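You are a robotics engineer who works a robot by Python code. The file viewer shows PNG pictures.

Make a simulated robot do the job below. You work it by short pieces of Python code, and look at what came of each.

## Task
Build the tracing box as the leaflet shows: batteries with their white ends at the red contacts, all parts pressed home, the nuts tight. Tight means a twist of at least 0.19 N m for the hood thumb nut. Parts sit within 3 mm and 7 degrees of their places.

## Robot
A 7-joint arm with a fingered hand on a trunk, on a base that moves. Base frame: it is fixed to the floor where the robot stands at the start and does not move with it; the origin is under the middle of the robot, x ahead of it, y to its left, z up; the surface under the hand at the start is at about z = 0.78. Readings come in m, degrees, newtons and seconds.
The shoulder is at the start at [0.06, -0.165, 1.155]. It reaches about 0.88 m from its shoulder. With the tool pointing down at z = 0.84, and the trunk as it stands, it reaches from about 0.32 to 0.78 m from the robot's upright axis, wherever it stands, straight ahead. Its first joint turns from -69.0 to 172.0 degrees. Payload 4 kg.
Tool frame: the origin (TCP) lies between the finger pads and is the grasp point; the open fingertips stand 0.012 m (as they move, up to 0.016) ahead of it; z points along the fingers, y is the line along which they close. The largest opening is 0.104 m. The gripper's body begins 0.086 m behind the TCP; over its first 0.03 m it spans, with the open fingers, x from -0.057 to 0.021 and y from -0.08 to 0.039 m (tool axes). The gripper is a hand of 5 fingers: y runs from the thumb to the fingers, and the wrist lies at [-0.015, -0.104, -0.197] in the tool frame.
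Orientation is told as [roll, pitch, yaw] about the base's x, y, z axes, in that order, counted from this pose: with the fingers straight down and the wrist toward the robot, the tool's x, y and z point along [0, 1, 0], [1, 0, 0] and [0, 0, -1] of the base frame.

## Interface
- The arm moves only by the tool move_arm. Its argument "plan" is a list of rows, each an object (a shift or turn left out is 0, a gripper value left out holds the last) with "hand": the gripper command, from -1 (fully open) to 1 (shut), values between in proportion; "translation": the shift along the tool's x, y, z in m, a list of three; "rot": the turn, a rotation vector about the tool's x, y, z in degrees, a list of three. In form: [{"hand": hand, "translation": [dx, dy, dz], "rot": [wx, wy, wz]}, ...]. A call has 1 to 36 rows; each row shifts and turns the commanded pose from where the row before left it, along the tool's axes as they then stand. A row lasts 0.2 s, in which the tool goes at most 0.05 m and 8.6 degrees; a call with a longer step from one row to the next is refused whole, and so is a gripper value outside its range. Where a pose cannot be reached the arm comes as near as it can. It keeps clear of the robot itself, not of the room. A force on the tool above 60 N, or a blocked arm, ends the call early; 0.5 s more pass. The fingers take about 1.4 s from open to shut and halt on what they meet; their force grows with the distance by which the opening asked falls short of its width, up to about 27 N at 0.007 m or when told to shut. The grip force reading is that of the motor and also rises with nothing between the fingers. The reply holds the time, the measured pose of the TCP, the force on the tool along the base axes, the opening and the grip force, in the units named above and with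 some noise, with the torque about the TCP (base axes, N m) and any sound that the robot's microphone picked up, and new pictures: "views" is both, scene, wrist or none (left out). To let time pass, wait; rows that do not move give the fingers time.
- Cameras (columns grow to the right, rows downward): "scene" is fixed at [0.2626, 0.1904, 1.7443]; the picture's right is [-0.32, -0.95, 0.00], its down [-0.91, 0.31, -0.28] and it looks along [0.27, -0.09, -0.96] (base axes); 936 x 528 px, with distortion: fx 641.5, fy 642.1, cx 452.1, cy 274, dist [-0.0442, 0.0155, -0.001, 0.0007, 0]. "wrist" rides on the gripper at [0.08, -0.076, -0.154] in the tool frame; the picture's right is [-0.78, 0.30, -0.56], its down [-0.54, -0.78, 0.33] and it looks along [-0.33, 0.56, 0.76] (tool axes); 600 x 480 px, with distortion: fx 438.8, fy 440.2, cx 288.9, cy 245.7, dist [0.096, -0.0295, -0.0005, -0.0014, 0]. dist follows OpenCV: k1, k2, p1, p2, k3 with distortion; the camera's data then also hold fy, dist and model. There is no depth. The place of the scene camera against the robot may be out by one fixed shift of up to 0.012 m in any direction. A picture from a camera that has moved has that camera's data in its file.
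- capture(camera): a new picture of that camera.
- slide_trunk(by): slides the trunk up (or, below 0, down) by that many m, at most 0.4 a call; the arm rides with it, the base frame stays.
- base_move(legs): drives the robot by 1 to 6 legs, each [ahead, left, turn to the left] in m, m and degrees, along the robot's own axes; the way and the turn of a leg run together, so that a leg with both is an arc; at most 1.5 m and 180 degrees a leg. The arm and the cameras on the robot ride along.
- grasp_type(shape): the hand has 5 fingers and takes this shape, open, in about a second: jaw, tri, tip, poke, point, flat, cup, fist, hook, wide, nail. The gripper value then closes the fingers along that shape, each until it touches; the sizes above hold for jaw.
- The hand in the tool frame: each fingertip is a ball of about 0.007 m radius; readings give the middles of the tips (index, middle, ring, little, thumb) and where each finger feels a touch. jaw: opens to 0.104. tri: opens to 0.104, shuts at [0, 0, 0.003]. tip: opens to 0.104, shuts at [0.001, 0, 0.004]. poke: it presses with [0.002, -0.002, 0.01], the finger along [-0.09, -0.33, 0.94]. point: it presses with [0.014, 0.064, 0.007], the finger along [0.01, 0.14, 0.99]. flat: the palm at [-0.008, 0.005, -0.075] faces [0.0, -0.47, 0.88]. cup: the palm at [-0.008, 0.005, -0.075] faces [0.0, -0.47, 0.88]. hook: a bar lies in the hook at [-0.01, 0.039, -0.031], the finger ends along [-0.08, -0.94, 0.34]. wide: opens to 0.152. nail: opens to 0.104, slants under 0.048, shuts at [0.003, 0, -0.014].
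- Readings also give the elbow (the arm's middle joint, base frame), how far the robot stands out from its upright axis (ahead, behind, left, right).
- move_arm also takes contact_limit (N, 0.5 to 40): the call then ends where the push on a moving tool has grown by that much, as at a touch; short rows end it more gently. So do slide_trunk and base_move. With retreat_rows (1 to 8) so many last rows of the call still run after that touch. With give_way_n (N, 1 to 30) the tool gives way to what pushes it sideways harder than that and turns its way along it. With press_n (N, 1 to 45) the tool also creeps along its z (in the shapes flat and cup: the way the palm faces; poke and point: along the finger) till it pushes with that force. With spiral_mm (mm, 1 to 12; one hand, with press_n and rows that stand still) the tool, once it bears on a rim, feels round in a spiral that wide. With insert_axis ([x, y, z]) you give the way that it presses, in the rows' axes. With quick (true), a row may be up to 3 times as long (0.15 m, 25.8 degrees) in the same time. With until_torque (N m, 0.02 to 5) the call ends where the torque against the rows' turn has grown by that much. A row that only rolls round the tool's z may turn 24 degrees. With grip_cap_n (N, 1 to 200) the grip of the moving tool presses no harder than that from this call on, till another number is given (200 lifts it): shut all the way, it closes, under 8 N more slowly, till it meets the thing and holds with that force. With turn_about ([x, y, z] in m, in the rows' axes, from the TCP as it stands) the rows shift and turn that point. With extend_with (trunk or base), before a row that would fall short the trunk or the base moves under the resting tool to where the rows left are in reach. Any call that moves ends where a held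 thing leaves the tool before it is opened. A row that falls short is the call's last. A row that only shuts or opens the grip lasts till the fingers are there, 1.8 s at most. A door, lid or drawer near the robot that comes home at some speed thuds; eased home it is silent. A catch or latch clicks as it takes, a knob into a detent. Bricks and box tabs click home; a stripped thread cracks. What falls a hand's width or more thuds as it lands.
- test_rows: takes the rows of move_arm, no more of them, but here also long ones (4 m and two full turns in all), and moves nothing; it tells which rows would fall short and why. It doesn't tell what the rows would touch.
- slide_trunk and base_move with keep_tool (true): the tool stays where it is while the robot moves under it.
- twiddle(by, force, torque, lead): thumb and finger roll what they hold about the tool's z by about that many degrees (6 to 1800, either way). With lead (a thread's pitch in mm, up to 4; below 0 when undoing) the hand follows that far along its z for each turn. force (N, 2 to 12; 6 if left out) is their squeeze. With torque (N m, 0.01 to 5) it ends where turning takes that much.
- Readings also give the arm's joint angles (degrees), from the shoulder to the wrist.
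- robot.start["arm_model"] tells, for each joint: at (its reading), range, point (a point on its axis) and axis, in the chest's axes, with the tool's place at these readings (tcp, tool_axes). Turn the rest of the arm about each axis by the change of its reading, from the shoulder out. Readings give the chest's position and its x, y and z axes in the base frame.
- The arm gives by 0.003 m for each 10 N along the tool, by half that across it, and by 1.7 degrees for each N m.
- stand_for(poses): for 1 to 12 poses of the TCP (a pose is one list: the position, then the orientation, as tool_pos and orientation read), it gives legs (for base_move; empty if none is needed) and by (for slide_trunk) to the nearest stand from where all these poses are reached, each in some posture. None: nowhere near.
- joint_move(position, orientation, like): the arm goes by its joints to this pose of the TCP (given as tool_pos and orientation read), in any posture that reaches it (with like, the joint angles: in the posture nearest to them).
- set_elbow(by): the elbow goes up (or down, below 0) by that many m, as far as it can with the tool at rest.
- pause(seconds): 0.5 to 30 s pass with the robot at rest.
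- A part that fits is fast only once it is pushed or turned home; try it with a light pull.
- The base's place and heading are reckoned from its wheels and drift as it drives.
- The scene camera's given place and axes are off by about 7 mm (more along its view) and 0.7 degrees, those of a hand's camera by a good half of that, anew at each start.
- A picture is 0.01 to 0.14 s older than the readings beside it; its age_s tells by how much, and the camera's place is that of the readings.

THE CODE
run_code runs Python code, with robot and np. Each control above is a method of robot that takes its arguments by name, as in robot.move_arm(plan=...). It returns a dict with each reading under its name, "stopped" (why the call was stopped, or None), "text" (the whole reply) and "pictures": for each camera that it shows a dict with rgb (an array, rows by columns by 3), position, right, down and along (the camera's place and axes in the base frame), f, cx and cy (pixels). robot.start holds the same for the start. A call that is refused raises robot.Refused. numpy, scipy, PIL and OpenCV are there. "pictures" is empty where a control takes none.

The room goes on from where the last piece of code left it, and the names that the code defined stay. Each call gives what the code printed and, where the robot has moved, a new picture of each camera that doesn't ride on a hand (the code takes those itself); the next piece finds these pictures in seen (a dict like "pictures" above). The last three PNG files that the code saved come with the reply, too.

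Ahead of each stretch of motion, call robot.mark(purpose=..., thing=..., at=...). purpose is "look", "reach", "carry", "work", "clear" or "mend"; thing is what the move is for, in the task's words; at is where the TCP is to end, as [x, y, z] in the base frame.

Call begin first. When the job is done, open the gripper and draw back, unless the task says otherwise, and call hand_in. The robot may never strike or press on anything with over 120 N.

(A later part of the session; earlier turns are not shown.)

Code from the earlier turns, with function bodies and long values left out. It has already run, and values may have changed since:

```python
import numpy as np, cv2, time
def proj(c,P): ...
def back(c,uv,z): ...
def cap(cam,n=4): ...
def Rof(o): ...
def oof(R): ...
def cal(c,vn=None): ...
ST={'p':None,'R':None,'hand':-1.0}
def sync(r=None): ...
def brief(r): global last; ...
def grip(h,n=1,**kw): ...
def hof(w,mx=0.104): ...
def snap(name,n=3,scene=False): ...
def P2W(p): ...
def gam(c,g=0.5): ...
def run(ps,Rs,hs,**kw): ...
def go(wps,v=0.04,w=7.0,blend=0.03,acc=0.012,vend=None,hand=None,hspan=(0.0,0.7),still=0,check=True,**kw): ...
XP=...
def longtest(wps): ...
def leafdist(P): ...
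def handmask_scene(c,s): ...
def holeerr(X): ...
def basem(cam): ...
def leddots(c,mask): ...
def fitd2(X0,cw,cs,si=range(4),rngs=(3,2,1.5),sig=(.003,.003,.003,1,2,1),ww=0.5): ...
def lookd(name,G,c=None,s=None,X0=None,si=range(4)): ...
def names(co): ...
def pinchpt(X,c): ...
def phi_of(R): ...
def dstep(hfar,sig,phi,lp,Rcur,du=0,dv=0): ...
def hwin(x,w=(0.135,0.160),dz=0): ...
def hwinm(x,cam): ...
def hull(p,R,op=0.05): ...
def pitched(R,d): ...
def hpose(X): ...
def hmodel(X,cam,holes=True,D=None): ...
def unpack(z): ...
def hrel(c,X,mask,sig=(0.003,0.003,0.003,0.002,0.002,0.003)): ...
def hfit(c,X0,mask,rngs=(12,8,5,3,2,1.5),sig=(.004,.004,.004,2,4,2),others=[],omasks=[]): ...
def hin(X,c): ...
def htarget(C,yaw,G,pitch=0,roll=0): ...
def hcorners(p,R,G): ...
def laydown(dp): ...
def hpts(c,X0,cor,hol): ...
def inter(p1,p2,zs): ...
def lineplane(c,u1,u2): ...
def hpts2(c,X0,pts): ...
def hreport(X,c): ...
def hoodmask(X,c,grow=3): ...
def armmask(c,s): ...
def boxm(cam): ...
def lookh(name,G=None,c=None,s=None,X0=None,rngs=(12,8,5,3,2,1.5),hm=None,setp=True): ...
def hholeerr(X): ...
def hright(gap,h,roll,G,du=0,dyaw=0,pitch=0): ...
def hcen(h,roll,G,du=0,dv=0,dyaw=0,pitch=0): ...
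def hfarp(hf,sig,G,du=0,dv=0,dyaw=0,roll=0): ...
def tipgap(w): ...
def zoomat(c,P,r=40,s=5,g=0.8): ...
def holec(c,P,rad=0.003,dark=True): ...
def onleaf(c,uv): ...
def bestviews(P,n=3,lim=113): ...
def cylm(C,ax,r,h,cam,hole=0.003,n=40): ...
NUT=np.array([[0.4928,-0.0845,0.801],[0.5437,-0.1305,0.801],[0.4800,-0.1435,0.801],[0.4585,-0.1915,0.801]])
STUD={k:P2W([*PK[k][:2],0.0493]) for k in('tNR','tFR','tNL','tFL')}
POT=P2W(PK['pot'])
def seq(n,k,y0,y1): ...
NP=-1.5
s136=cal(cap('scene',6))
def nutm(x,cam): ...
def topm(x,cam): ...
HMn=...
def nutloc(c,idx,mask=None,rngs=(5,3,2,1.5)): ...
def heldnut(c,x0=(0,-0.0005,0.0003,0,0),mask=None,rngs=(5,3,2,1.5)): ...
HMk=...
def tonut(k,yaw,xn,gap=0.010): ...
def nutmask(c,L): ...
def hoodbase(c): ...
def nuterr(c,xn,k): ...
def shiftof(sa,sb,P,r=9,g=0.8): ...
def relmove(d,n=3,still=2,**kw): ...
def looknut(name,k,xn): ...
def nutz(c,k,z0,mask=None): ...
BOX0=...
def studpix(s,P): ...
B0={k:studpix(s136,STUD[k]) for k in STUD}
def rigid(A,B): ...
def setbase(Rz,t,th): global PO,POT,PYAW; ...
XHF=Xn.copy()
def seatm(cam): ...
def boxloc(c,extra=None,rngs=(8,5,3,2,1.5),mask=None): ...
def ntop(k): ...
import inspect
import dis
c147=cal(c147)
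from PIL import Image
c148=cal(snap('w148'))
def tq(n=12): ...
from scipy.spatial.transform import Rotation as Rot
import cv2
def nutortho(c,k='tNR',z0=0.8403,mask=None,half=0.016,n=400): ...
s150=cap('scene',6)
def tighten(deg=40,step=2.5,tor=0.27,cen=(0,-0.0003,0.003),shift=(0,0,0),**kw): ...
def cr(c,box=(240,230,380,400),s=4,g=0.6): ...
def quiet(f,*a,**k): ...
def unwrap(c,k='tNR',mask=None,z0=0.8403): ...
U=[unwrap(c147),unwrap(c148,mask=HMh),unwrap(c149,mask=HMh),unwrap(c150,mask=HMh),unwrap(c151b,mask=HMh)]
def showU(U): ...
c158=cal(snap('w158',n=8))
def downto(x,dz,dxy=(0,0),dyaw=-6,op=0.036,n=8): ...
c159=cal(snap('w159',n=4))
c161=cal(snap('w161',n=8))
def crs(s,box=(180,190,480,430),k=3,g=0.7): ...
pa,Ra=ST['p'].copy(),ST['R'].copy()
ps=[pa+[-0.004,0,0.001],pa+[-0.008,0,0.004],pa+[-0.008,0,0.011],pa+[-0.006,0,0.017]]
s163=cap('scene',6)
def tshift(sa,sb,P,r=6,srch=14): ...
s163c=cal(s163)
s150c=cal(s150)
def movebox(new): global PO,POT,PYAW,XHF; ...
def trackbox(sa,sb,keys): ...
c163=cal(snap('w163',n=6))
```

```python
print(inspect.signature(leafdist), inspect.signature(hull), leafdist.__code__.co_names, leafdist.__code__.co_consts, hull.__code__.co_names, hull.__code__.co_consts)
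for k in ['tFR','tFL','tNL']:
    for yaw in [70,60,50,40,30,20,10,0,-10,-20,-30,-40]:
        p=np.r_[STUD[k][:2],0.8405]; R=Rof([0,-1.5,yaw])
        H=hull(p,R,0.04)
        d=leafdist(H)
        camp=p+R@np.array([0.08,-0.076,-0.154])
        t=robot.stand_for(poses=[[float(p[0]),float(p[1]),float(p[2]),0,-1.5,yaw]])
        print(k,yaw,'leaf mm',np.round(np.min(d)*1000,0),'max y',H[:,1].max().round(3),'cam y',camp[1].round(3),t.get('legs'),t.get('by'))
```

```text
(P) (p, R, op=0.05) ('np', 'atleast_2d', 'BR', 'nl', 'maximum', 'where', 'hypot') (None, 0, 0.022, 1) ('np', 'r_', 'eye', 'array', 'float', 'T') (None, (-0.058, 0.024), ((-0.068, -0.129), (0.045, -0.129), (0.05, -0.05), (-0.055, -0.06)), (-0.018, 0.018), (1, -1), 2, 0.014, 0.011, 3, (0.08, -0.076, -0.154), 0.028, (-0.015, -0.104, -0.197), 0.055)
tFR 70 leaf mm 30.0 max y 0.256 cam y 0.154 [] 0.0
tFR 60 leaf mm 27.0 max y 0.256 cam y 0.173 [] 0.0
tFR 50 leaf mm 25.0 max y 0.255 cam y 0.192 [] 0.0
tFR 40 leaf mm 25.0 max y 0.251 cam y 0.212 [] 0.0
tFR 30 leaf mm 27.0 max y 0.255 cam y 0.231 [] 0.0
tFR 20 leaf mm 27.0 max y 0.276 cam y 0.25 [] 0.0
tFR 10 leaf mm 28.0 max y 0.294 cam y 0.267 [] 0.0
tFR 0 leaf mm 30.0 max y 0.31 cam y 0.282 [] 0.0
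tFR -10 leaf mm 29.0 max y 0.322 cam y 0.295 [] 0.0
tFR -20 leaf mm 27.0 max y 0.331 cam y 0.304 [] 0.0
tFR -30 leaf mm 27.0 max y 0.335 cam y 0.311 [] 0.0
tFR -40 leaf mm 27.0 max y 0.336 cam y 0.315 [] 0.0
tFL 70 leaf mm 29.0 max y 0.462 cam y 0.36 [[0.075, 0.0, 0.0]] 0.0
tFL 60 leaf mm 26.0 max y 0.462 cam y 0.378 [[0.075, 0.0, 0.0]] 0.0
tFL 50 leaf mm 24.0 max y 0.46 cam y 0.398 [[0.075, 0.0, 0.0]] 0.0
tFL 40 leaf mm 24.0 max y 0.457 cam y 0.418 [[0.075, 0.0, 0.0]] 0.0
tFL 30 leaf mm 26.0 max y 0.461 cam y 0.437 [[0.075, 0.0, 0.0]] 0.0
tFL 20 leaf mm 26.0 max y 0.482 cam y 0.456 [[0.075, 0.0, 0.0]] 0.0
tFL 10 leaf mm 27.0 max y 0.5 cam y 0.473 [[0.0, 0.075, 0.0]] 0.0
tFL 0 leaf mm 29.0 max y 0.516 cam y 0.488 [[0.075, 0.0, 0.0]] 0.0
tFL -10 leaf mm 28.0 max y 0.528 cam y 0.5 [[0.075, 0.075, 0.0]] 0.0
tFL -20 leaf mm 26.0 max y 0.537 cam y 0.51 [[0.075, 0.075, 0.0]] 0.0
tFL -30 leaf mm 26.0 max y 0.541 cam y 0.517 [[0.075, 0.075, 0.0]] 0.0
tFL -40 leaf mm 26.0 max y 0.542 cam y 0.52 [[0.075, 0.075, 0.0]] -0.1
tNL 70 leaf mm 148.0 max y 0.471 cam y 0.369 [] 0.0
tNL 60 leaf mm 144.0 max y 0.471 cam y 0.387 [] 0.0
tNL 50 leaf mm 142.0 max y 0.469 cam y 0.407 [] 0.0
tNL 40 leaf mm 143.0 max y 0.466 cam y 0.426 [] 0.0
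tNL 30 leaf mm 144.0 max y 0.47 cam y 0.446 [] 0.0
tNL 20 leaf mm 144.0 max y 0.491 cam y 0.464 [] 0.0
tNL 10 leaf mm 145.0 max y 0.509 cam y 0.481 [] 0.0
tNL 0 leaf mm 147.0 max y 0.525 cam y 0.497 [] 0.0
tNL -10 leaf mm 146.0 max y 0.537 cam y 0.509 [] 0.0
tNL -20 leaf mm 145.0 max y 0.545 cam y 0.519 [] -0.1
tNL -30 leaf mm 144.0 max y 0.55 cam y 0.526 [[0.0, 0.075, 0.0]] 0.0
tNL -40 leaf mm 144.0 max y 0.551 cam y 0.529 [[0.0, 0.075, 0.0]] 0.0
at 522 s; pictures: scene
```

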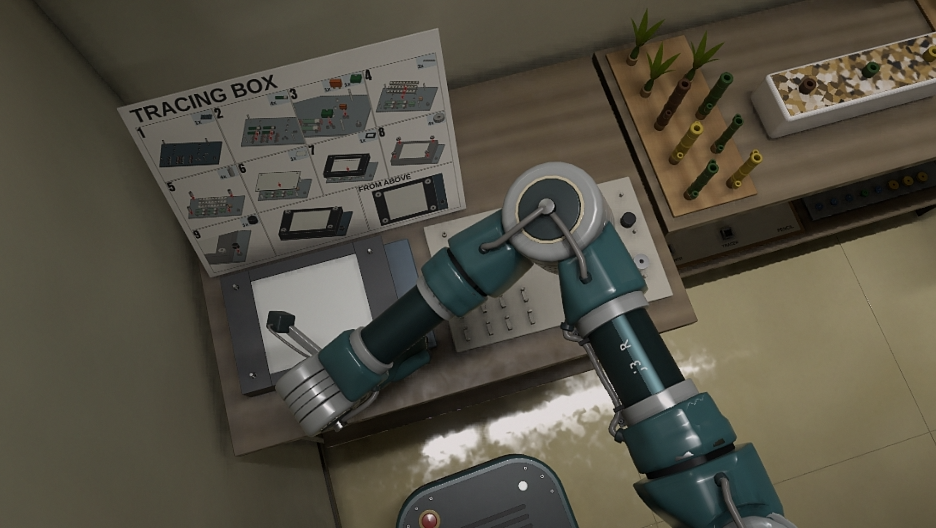

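```python
sync()
pa,Ra=ST['p'].copy(),ST['R'].copy()
n_=pa+Ra@np.array([0.019,0.0059,0.0029])
robot.mark(purpose='mend',thing='thumb nut',at=[float(v) for v in n_])
hov=n_+[0,0,0.0115]
ST['hand']=1
r=go([(pa+[-0.003,0,0.003],Ra),(np.r_[pa[:2]+[-0.002,0],hov[2]+0.003],Rof([0,-1.4,-58])),(hov,Rof([0,-1.4,20]))],v=0.02,w=7,blend=0.003,hand=hof(0.038),hspan=(0.25,0.6),still=1)
c164=cal(snap('w164',n=6))
cc,xz=nutz(c164,'tNR',0.8402,mask=HMn)
showU([unwrap(c164,mask=HMn)])
```

```text
time_s: 525.4 | tool_pos: [0.4672, 0.2129, 0.8516] | orientation: [-0.1, -1.6, 20.4] | wrist_force: [-0.6, -0.1, 0.0] | torque: [0.0, -0.01, 0.0] | opening: 0.0386 | gripper_force: 0.0 | fingertips: [[0.0, 0.0256, 0.004], [-0.0079, -0.0043, -0.0473], [-0.0256, -0.0081, -0.0552], [-0.0358, -0.0078, -0.0623], [0.0005, -0.0272, 0.0019]] | joint angles: [100.3, 18.9, -126.5, 126.7, -146.7, 64.4, -70.0] | elbow: [0.4321, -0.0999, 1.22] | joints allow a turn about the tool's z of: [300.0, -60.0]
   err mm [ 0.2  1.2 -0.5] deg [-0.02 -0.22  0.4 ]
mount [ 0.0796 -0.0748 -0.154 ] [ 0.01 -0.02 -0.02]
epnp n 193 med 0.13 mm [ 0.8  0.3 -1.3] deg [ 0.01  0.22 -0.4 ] {}
tool [0.4692 0.2131 0.8501] [0.4672, 0.2129, 0.8516]
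nut top over hood mm 12.47 xy [0.1 0.3] in tool [-1.4 -2.5  9.3]
phase 10.565104033759877 amp 0.02340556167842069 [0.46755516 0.21099646 0.8407518 ]
at 525 s; pictures: scene, a.png, o.png
```

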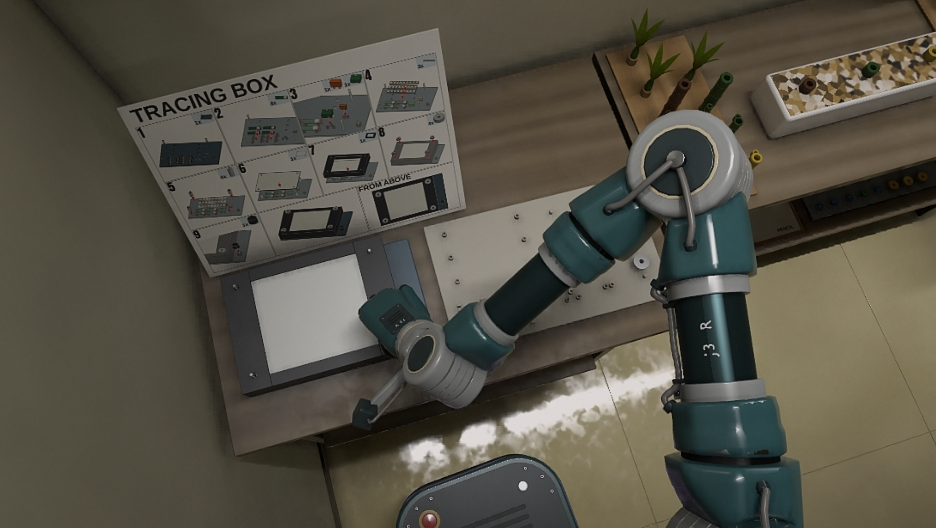

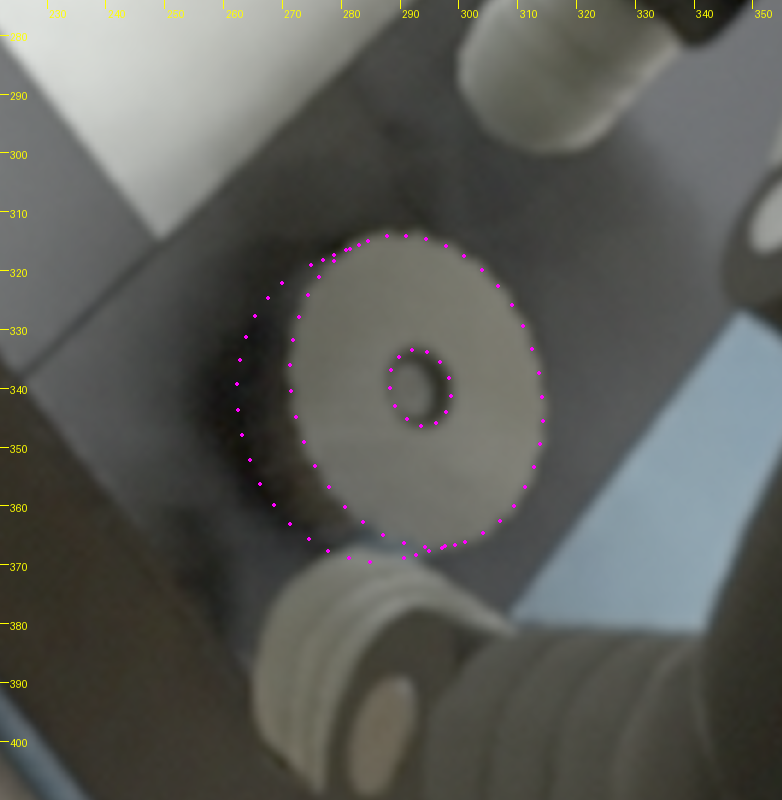

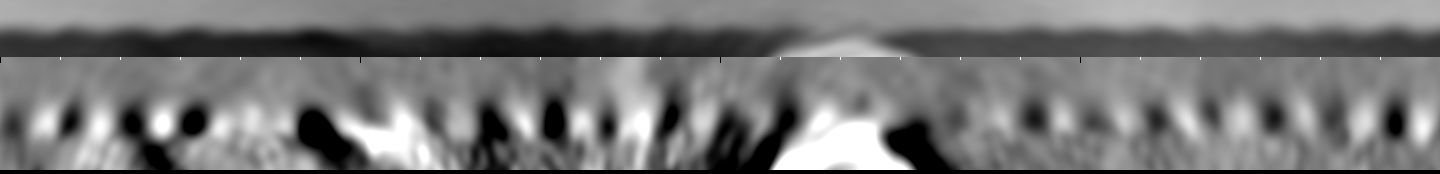

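```python
r=downto(xz,0.0092,(-0.0008,-0.0018),dyaw=-6,op=0.036)
c165=cal(snap('w165',n=4))
cc,xz=nutz(c165,'tNR',0.8402,mask=HMn)
```

```text
time_s: 527.4 | tool_pos: [0.4681, 0.2109, 0.8413] | orientation: [0.2, -1.8, 14.2] | wrist_force: [0.4, -0.7, 1.0] | torque: [-0.01, -0.01, -0.01] | opening: 0.0366 | gripper_force: 0.0 | fingertips: [[-0.0002, 0.0253, 0.0037], [-0.0095, -0.0038, -0.0466], [-0.0256, -0.0081, -0.0552], [-0.0358, -0.0078, -0.0623], [-0.0003, -0.0264, 0.0027]] | joint angles: [97.8, 17.7, -125.8, 126.2, -146.6, 69.8, -65.0] | elbow: [0.4346, -0.0915, 1.2083] | joints allow a turn about the tool's z of: [290.0, -70.0]
   err mm [ 2.1 -0.7 -1.1] deg [ 0.34 -0.12 -0.19]
mount [ 0.0808 -0.0766 -0.1562] [0.09 0.   0.01]
epnp n 185 med 0.15 mm [ 1.1 -0.4 -1.4] deg [-0.11  0.32  0.18] {}
tool [0.4685 0.2111 0.8419] [0.4681, 0.2109, 0.8413]
nut top over hood mm 12.41 xy [0.1 0.4] in tool [ 0.2 -0.9  1.2]
at 527 s; pictures: scene, a.png
```

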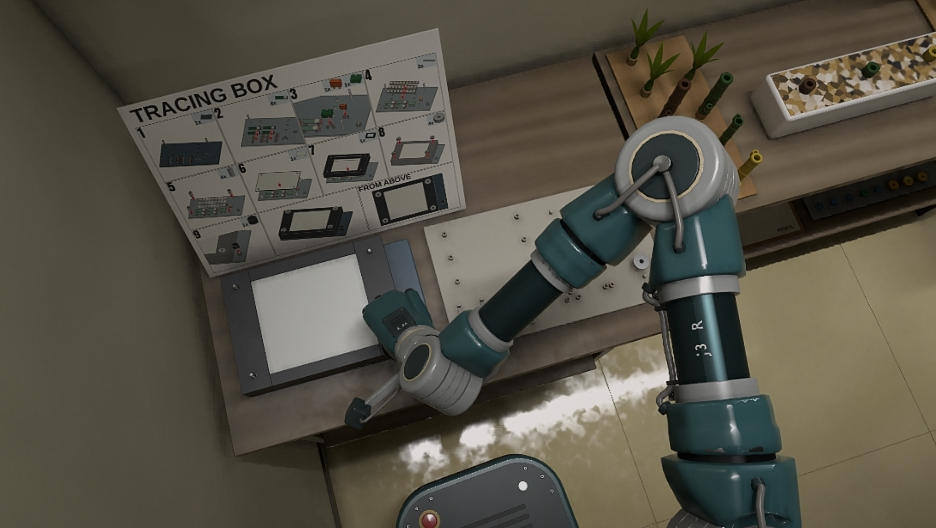

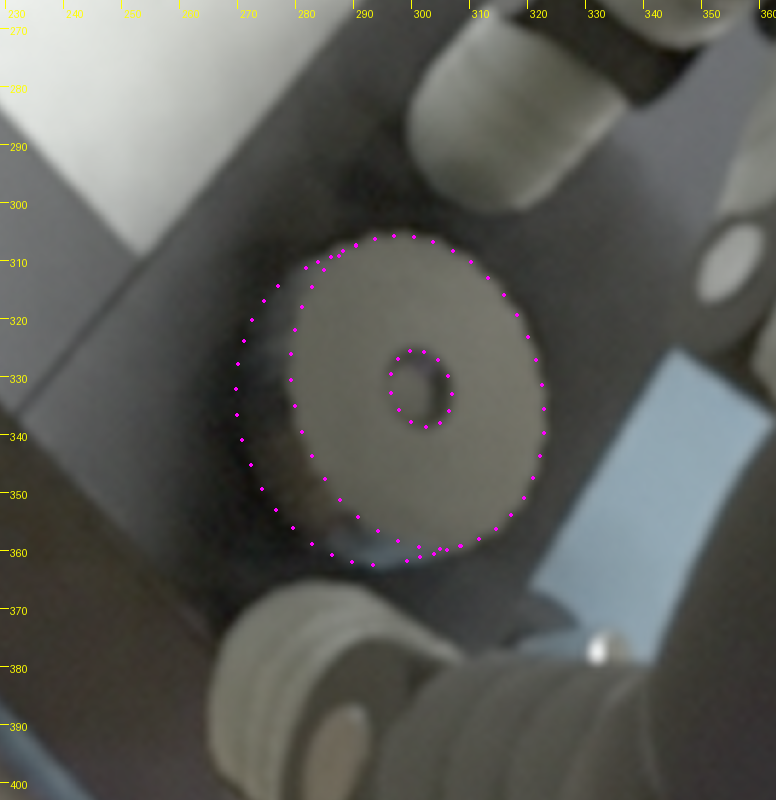

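```python
robot.mark(purpose='work',thing='thumb nut',at=[float(v) for v in ntop('tNR')])
sync()
pa,Ra=ST['p'].copy(),ST['R'].copy()
pb=pa+Ra@np.array([0,0,0.0008])
r=run([pb]*3,[Ra]*3,[hof(0.03),1,1],grip_cap_n=200)
if last['gripper_force']<25: r=grip(1,2)
r=tighten(24,4,0.22,cen=(0.0,-0.0005,0.003))
print(last['stopped'])
c166=cal(snap('w166',n=8))
cc,xz=nutz(c166,'tNR',0.8402,mask=HMk)
showU([unwrap(c165,mask=HMn),unwrap(c166,mask=HMk)])
```

```text
time_s: 529.2 | tool_pos: [0.4662, 0.211, 0.8413] | orientation: [0.2, -1.8, 14.2] | wrist_force: [-1.5, -1.3, 0.3] | mean force: [-1.82, -0.62, 0.03] | torque: [-0.03, 0.02, -0.04] | opening: 0.0205 | gripper_force: 26.6 | fingertips: [[0.0008, 0.0164, 0.0029], [-0.0078, -0.0039, -0.0548], [-0.0248, -0.007, -0.0616], [-0.0353, -0.0079, -0.0674], [0.0001, -0.0166, 0.0016]] | touch: [[0.0008, 0.0131, 0.003], -, -, -, [0.0001, -0.012, 0.0024]] | joint angles: [97.5, 17.6, -125.9, 126.0, -146.8, 69.8, -64.9] | elbow: [0.4373, -0.0916, 1.2055] | joints allow a turn about the tool's z of: [290.0, -70.0]
   err mm [-1.9  0.1  0.8] deg [0. 0. 0.]
time_s: 530.8 | tool_pos: [0.468, 0.213, 0.8409] | orientation: [0.1, -1.6, -9.3] | wrist_force: [-0.6, 4.7, -0.5] | torque: [0.0, -0.03, 0.18] | opening: 0.0196 | gripper_force: 27.0 | fingertips: [[0.0019, 0.015, 0.0037], [-0.0082, -0.0027, -0.0593], [-0.0249, -0.0044, -0.0653], [-0.0368, -0.0059, -0.0708], [-0.0031, -0.016, 0.002]] | touch: [[0.0006, 0.0118, 0.0032], -, -, -, [-0.0029, -0.0114, 0.0017]] | joint angles: [93.0, 11.5, -119.9, 121.8, -135.9, 87.2, -49.3] | elbow: [0.4466, -0.0558, 1.1855] | joints allow a turn about the tool's z of: [270.0, -90.0]
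   err mm [ 1.8  2.2 -0.4] deg [-0.07  0.21  0.5 ]
None
mount [ 0.0801 -0.0765 -0.1532] [ 0.02 -0.17  0.17]
epnp n 152 med 0.16 mm [ 1.9 -0.  -0.7] deg [-0.17 -0.04  0.36] {}
tool [0.4692 0.2135 0.8388] [0.468, 0.213, 0.8409]
nut top over hood mm 11.60 xy [0.3 0.3] in tool [-2.8 -0.9 -1.1]
phase 10.529847416319162 amp 0.02237540456560698 [0.46757276 0.21102747 0.84069707]
phase 10.164167958061872 amp 0.010025976855413616 [0.46783129 0.21093525 0.83986465]
at 531 s; pictures: scene, a.png, o.png
```

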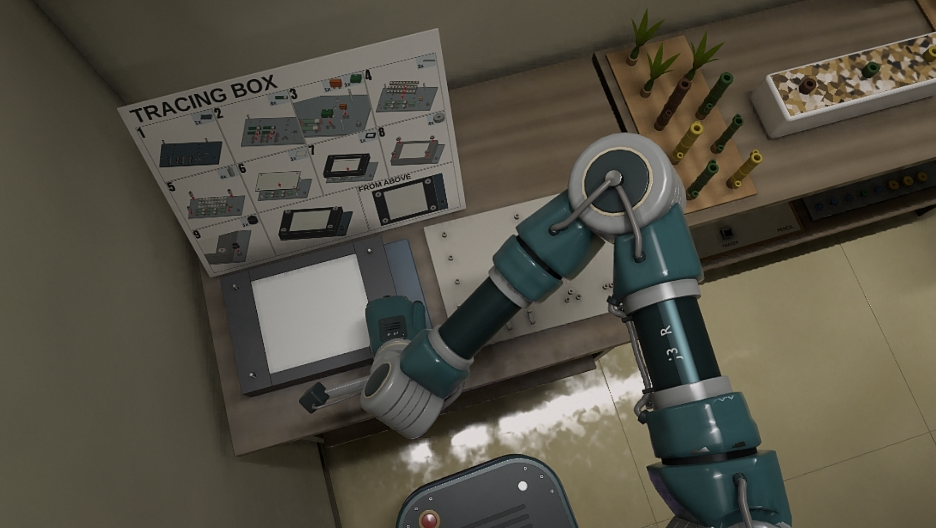

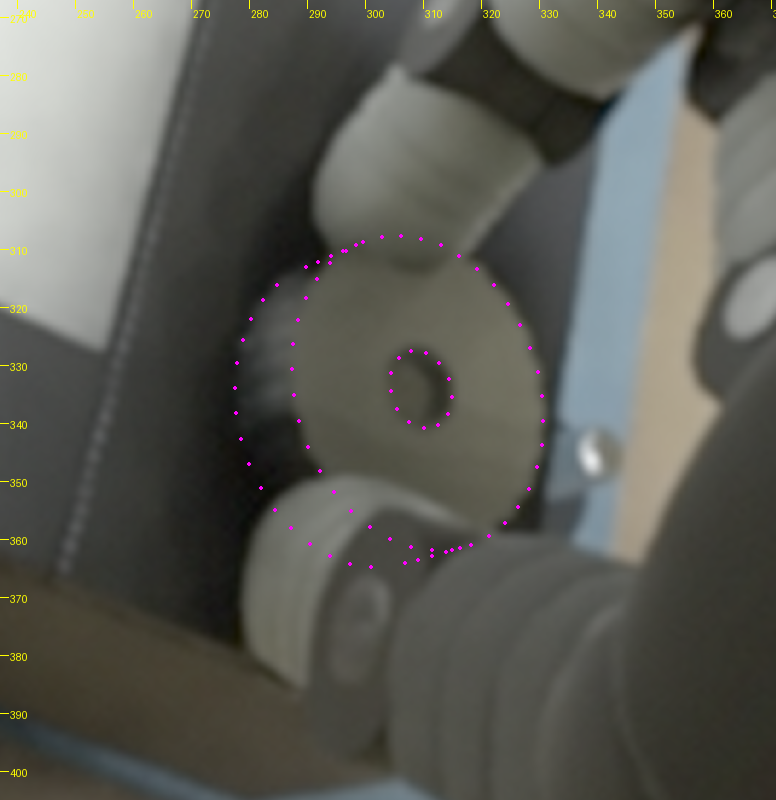

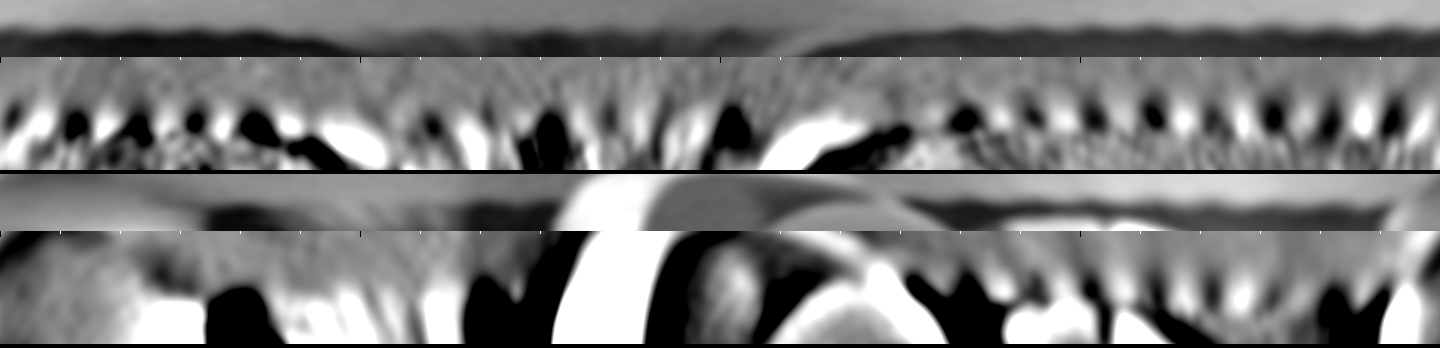

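```python
sync()
sh=ST['R']@np.array([-0.001,0,0])
r=tighten(7.5,2.5,0.08,cen=(-0.0025,-0.0008,0.003),shift=sh)
print(last['stopped'])
c167=cal(snap('w167',n=10))
cc,xz=nutz(c167,'tNR',0.8402,mask=HMk)
showU([unwrap(c166,mask=HMk),unwrap(c167,mask=HMk)])
Image.fromarray(np.hstack([cr(c166,(260,280,350,390),6),cr(c167,(260,280,350,390),6)])).save('w.png')
```

```text
time_s: 532.0 | tool_pos: [0.4736, 0.2137, 0.8435] | orientation: [0.3, -2.0, -14.6] | wrist_force: [9.3, 2.1, 3.8] | torque: [0.01, -0.07, -0.01] | opening: 0.0169 | gripper_force: 24.9 | fingertips: [[0.0027, 0.0064, 0.0002], [-0.0082, -0.0027, -0.0593], [-0.0249, -0.0044, -0.0653], [-0.0368, -0.0059, -0.0708], [0.0117, 0.0066, -0.0067]] | touch: [[0.0032, 0.0052, 0.0001], -, -, -, -] | joint angles: [92.3, 10.4, -118.5, 120.1, -133.7, 90.5, -46.2] | elbow: [0.447, -0.0458, 1.1773] | joints allow a turn about the tool's z of: [260.0, -100.0] | stopped in row 3: the torque grew by the amount asked; the commanded pose is now the measured one
   err mm [5.5 1.9 2.6] deg [ 0.08 -0.44  2.21]
stopped in row 3: the torque grew by the amount asked; the commanded pose is now the measured one
mount [ 0.0794 -0.0792 -0.1564] [ 0.34 -0.09  0.44]
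epnp n 175 med 0.29 mm [ 3.3  2.2 -0.2] deg [-0.28  0.15  0.4 ] {}
tool [0.4744 0.2168 0.8453] [0.4736, 0.2137, 0.8435]
nut top over hood mm 11.46 xy [0. 0.] in tool [-7.7 -5.4  5.3]
phase 10.16416547018832 amp 0.010025978597114939 [0.4678313  0.21093524 0.83986465]
phase 6.147051923410914 amp 0.005864157724230914 [0.46753857 0.21068893 0.83977757]
at 533 s; pictures: scene, a.png, o.png, w.png
```

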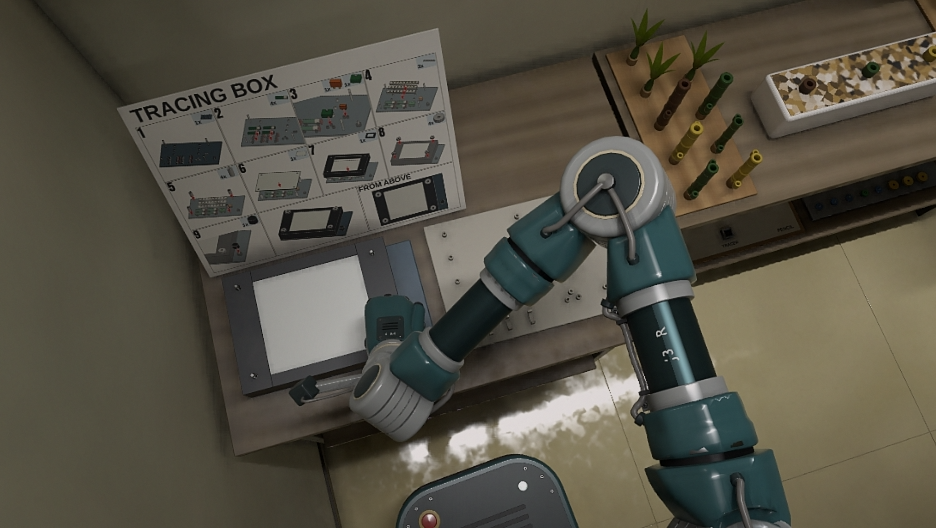

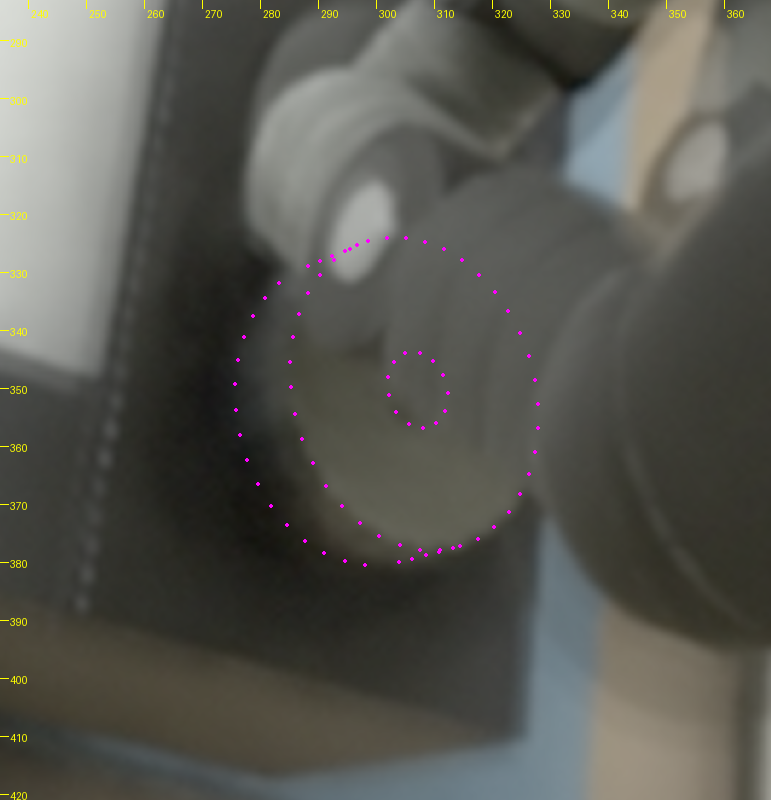

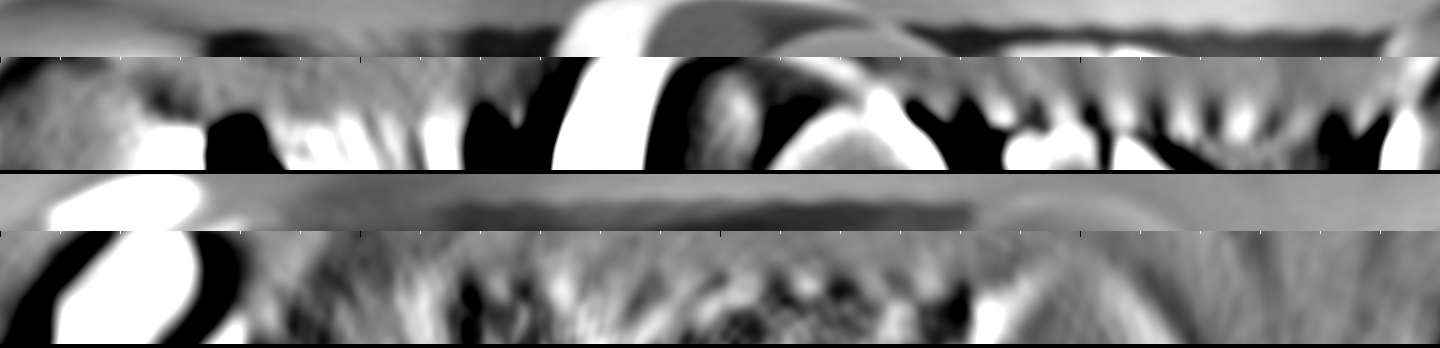

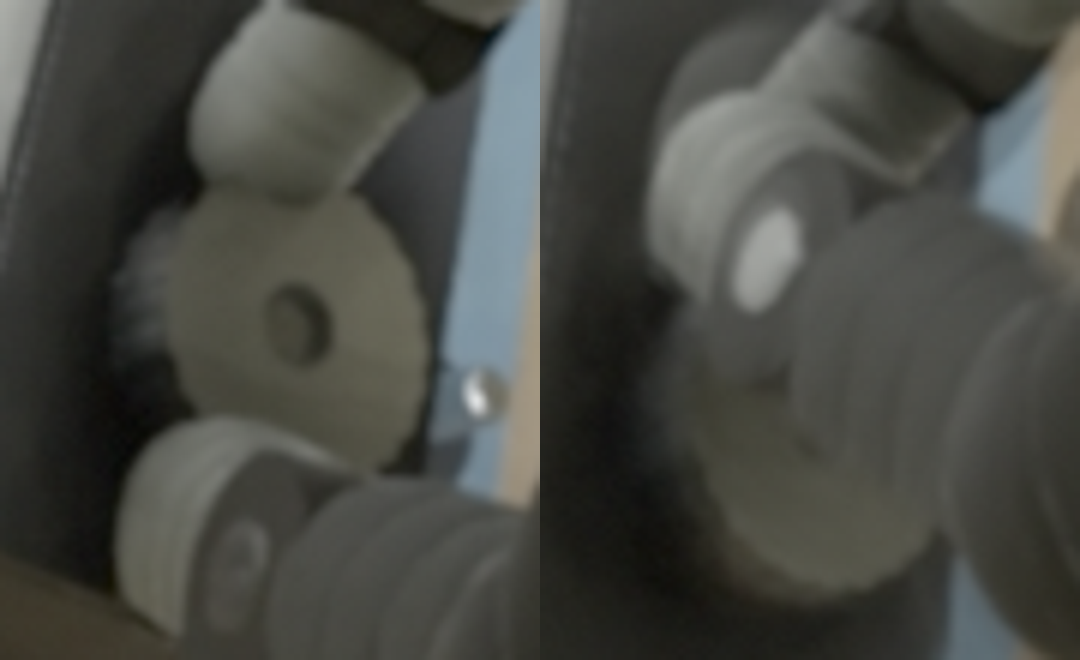

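```python
robot.mark(purpose='clear',thing='thumb nut',at=[0.472,0.213,0.862])
sync()
pa,Ra=ST['p'].copy(),ST['R'].copy()
ps=[pa+[0.001,0.0,0.004],pa+[0.001,0.0,0.010],pa+[0,0,0.014],pa+[-0.002,-0.001,0.016],pa+[-0.003,-0.002,0.016],pa+[-0.003,-0.002,0.016]]
r=run(ps,[Ra]*6,[hof(0.012),hof(0.02),hof(0.038),hof(0.038),hof(0.038),hof(0.038)])
s168=cal(cap('scene',6))
movebox(trackbox(s163c,s168,['tFR','tFL','tNL']))
c168=cal(snap('w168',n=8))
cc,xz=nutz(c168,'tNR',0.8402,mask=HMn)
showU([unwrap(c168,mask=HMn)])
```

```text
time_s: 534.5 | tool_pos: [0.4656, 0.2082, 0.8567] | orientation: [0.5, -2.0, -14.6] | wrist_force: [0.4, 0.5, -0.8] | torque: [-0.02, 0.01, 0.0] | opening: 0.0357 | gripper_force: 0.0 | fingertips: [[0.001, 0.0265, 0.0044], [-0.0092, -0.0048, -0.0476], [-0.0251, -0.0069, -0.0544], [-0.0363, -0.0084, -0.0612], [-0.0006, -0.0268, 0.0029]] | joint angles: [93.7, 11.2, -117.4, 122.6, -132.0, 91.6, -46.0] | elbow: [0.445, -0.0489, 1.1866] | joints allow a turn about the tool's z of: [260.0, -100.0]
   err mm [-5.  -3.5 -2.8] deg [ 0.19 -0.05  0.01]
tFR [-2.9 -2.   0. ] 0.92
tFL [-0.9 -1.8  0. ] 0.92
tNL [-1.4 -1.1  0. ] 0.96
box turned -0.44 centre mm [-2.  -1.4  0. ] res [[0.1, 0.1], [-0.3, -0.2], [0.2, 0.1]]
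mount [ 0.0813 -0.0764 -0.155 ] [-0.07 -0.01 -0.1 ]
epnp n 186 med 0.25 mm [ 0.9  0.2 -1.8] deg [-0.37  0.04  0.09] {}
tool [0.4661 0.2096 0.8555] [0.4656, 0.2082, 0.8567]
nut top over hood mm 12.01 xy [0.4 0.3] in tool [ 0.3 -1.6 15.2]
phase 6.418613272008621 amp 0.02361967081051939 [0.46511017 0.21014148 0.84029656]
at 535 s; pictures: scene, a.png, o.png
```

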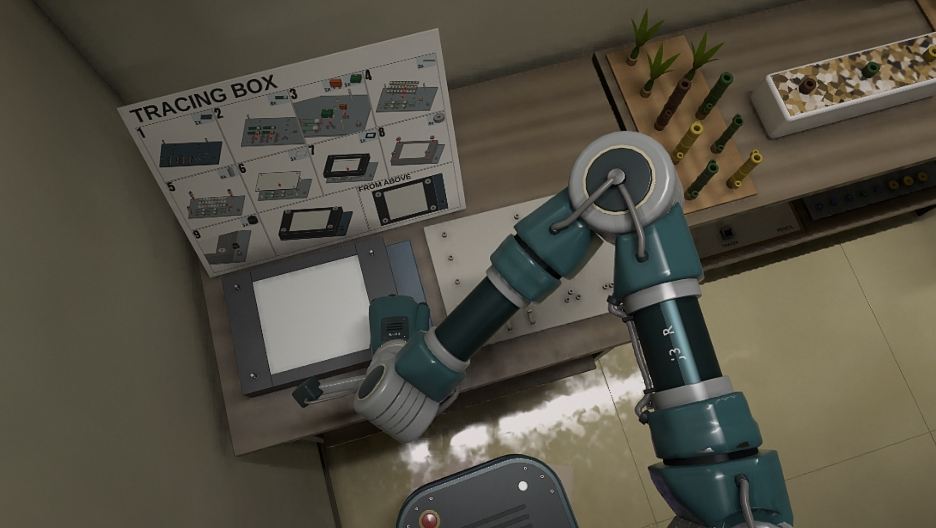

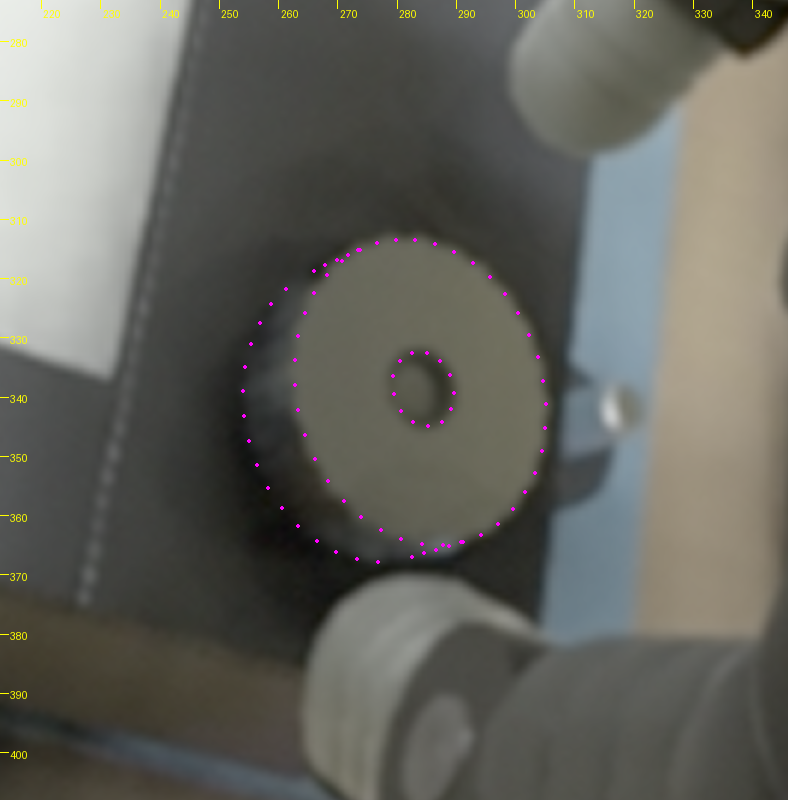

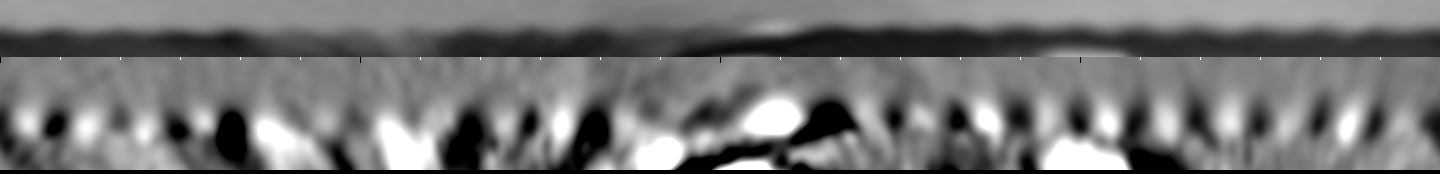

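```python
def holepatch(c,uv0=None,r=11,k=20):
    g=c['rgb'].mean(2).astype(np.float32)
    A=cv2.getRectSubPix(g,(2*r+1,2*r+1),tuple(map(float,uv0)))
    A=A/np.median(np.r_[A[0],A[-1],A[:,0],A[:,-1]])
    return cv2.resize(np.clip((A-0.3)/0.8,0,1)*255,None,fx=k,fy=k,interpolation=cv2.INTER_CUBIC)
P_=[(c147,(288.3,334.0)),(c158,(291.5,335.6)),(c164,(293.4,339.8)),(c148,(302.8,331)),(c159,(303,331.4)),(c165,(301.6,332))]
ims=[holepatch(c,uv) for c,uv in P_]
Image.fromarray(np.clip(np.vstack([np.hstack(ims[:3]),np.hstack(ims[3:])]),0,255).astype(np.uint8)).save('o.png')
```

```text
at 535 s; pictures: o.png
```

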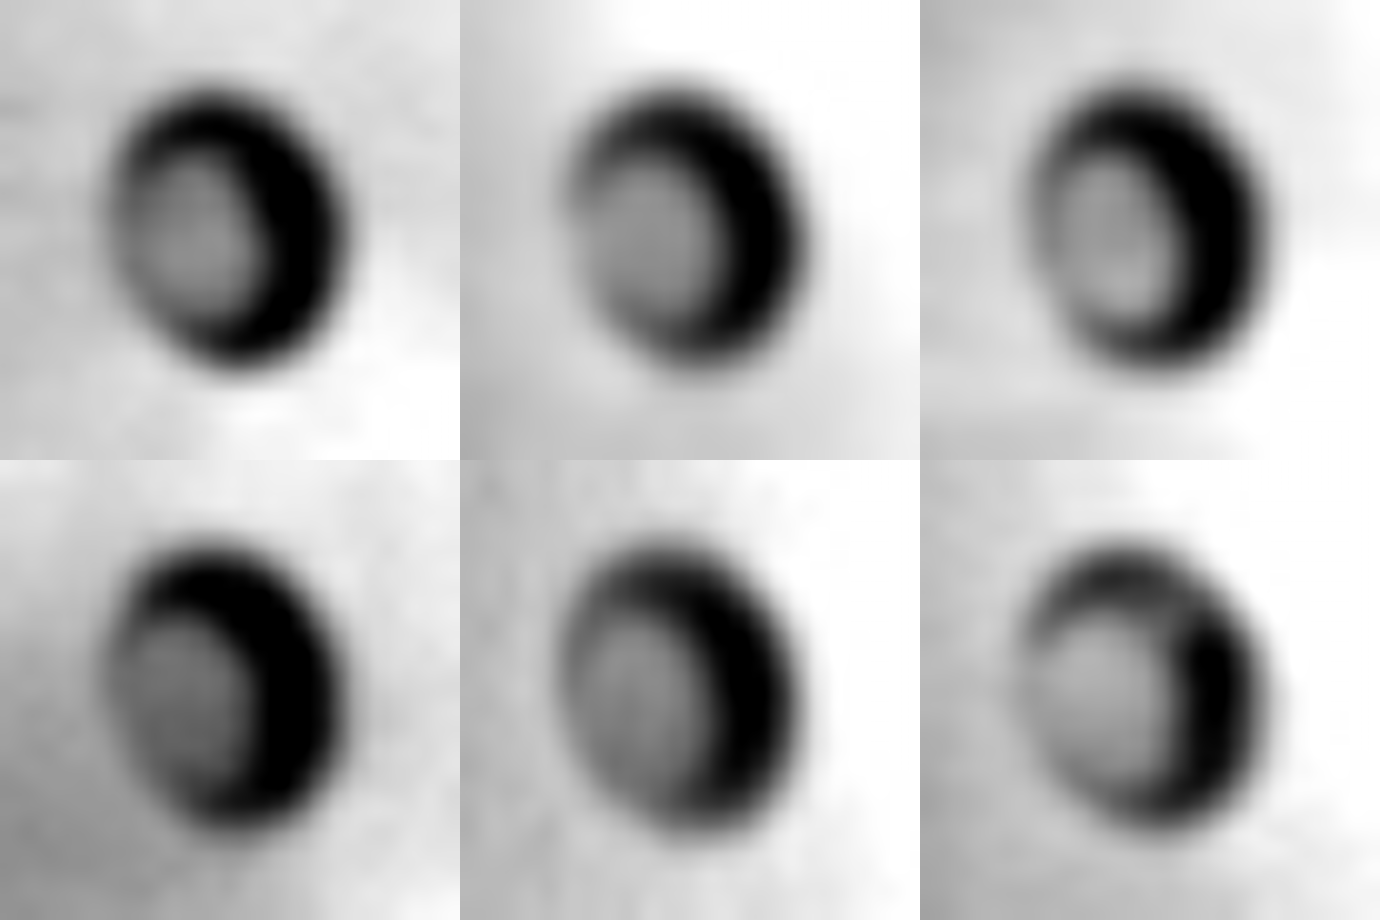

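```python
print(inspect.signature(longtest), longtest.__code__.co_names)
sync()
def chain(poses):
    p,R=ST['p'].copy(),ST['R'].copy(); rows=[]
    for q,Q in poses:
        rows.append({'hand':0,'translation':[float(v) for v in R.T@(np.array(q)-p)],'rot':[float(v) for v in np.degrees(Rot.from_matrix(R.T@Q).as_rotvec())]}); p,R=np.array(q),Q
    return robot.test_rows(plan=rows)['text'].split('\nfingertips')[0]
for k in ['tFL','tNL','tFR']:
    p=np.r_[STUD[k][:2],0.8405]
    for ya in [45,60,75]:
        print(k,ya,chain([(p+[0,0,0.02],Rof([0,NP,ya])),(p,Rof([0,NP,ya])),(p,Rof([0,NP,15]))]))
for i,ya in [(0,35),(0,-35),(3,20),(1,20),(1,35),(0,50)]:
    print(i,ya,chain([(NUT[i]+[0,0,0.06],Rof([0,NP,ya])),(NUT[i],Rof([0,NP,ya]))]))
```

```text
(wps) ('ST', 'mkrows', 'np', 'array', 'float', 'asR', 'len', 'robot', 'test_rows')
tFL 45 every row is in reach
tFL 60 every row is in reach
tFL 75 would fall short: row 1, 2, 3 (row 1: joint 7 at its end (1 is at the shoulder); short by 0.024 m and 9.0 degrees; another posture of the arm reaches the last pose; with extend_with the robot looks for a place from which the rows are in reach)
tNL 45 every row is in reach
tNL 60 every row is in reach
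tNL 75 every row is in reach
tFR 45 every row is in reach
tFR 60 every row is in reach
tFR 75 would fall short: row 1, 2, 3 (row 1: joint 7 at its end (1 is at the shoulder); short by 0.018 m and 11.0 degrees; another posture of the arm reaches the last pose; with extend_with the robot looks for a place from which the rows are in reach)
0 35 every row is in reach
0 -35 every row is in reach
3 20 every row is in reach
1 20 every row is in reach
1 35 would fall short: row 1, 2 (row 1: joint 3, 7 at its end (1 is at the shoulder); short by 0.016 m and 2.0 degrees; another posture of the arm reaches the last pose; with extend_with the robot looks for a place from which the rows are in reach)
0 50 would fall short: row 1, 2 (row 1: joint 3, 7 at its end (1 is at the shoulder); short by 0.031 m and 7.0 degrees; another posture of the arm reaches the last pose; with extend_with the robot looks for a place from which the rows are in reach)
at 535 s; pictures: scene
```

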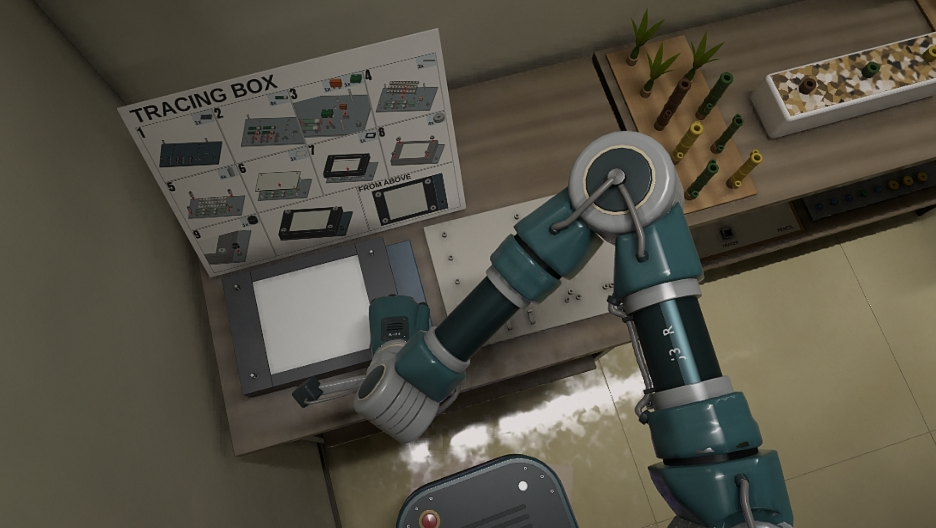

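```python
def tomat(i,yaw):
    sync(); pa,Ra=ST['p'].copy(),ST['R'].copy()
    y0=oof(Ra)[2]; Rb=Rof([0,NP,yaw])
    hov=NUT[i]+[0,0,0.024]
    robot.mark(purpose='reach',thing='thumb nut',at=[float(v) for v in NUT[i]+[0,0,0.001]])
    f=(pa[1]-0.03)/(pa[1]-hov[1])
    mid=pa+(hov-pa)*f; mid[0]=max(mid[0],0.48); mid[2]=0.868
    wps=[]
    if pa[2]<0.86: wps.append((np.r_[pa[:2],0.866],Ra))
    wps+=[(mid,Rof([0,NP,y0+(yaw-y0)*f])),(hov+[0,0,0.012],Rb),(hov,Rb)]
    return go(wps,v=0.04,blend=0.025,hand=hof(0.038),hspan=(0.1,0.6),still=2)
r=tomat(3,20)
c169=cal(snap('w169',n=3))
cc=nutloc(c169,[3,1,0])
print(type(cc))
```

```text
time_s: 538.3 | tool_pos: [0.4567, -0.1905, 0.8279] | orientation: [-0.1, -1.0, 20.0] | wrist_force: [0.9, 0.3, -0.5] | mean force: [0.06, -0.01, -0.25] | torque: [0.03, 0.0, 0.01] | opening: 0.0357 | gripper_force: 0.1 | fingertips: [[0.001, 0.0265, 0.0044], [-0.0092, -0.0048, -0.0476], [-0.0251, -0.0069, -0.0544], [-0.0363, -0.0084, -0.0612], [-0.0006, -0.0268, 0.0029]] | joint angles: [94.3, 97.1, -121.3, 119.0, -111.5, 29.2, -169.9] | elbow: [0.086, -0.3406, 1.1592] | joints allow a turn about the tool's z of: [0.0, 0.0]
   err mm [-1.4  0.8  2.9] deg [-0.26  0.44 -0.  ]
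mount [ 0.0814 -0.0761 -0.1532] [-0.05  0.06  0.11]
epnp n 160 med 0.23 mm [-0.9 -0.4 -1.4] deg [ 0.01 -0.17 -0.04] {}
tool [ 0.4552 -0.1901  0.8255] [0.4567, -0.1905, 0.8279] nut top in tool [-2.1  1.8 24.5]
<class 'dict'>
at 538 s; pictures: scene
```

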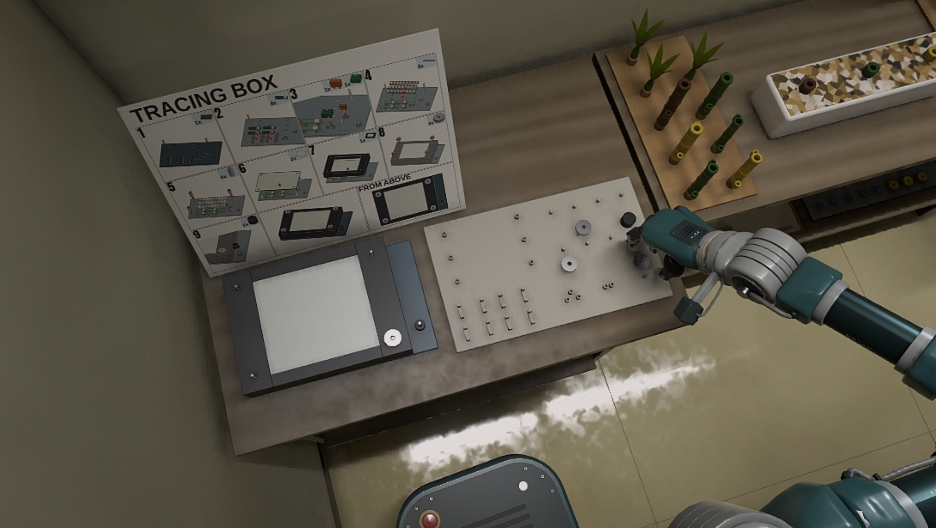

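```python
sync()
r=relmove(ST['R']@np.array([-0.0012,0.0012,0.015]),n=3,still=1)
c170=cal(snap('w170',n=3))
cc=nutloc(c170,[3,1,0])
Image.fromarray(np.clip(gam(c170,0.7)['rgb'],0,255).astype(np.uint8)).resize((1200,960)).save('w.png')
```

```text
time_s: 539.5 | tool_pos: [0.4581, -0.1885, 0.8128] | orientation: [-0.1, -1.0, 19.9] | wrist_force: [0.0, 0.5, -0.5] | torque: [0.0, 0.0, 0.03] | opening: 0.0357 | gripper_force: 0.1 | fingertips: [[0.001, 0.0265, 0.0044], [-0.0092, -0.0048, -0.0476], [-0.0251, -0.0069, -0.0544], [-0.0363, -0.0084, -0.0612], [-0.0006, -0.0268, 0.0029]] | joint angles: [94.1, 96.1, -122.3, 118.4, -112.8, 28.0, -168.5] | elbow: [0.091, -0.3438, 1.1468] | joints allow a turn about the tool's z of: [0.0, 0.0]
   err mm [-0.4  2.7 -0.1] deg [-0.   0.  -0.1]
mount [ 0.0801 -0.0754 -0.1549] [ 0.08  0.01 -0.08]
epnp n 157 med 0.24 mm [-1.1  0.2 -1.5] deg [ 0.05 -0.21 -0.16] {}
tool [ 0.4576 -0.188   0.812 ] [0.4581, -0.1885, 0.8128] nut top in tool [-3.2 -0.9 11. ]
at 540 s; pictures: scene, w.png
```

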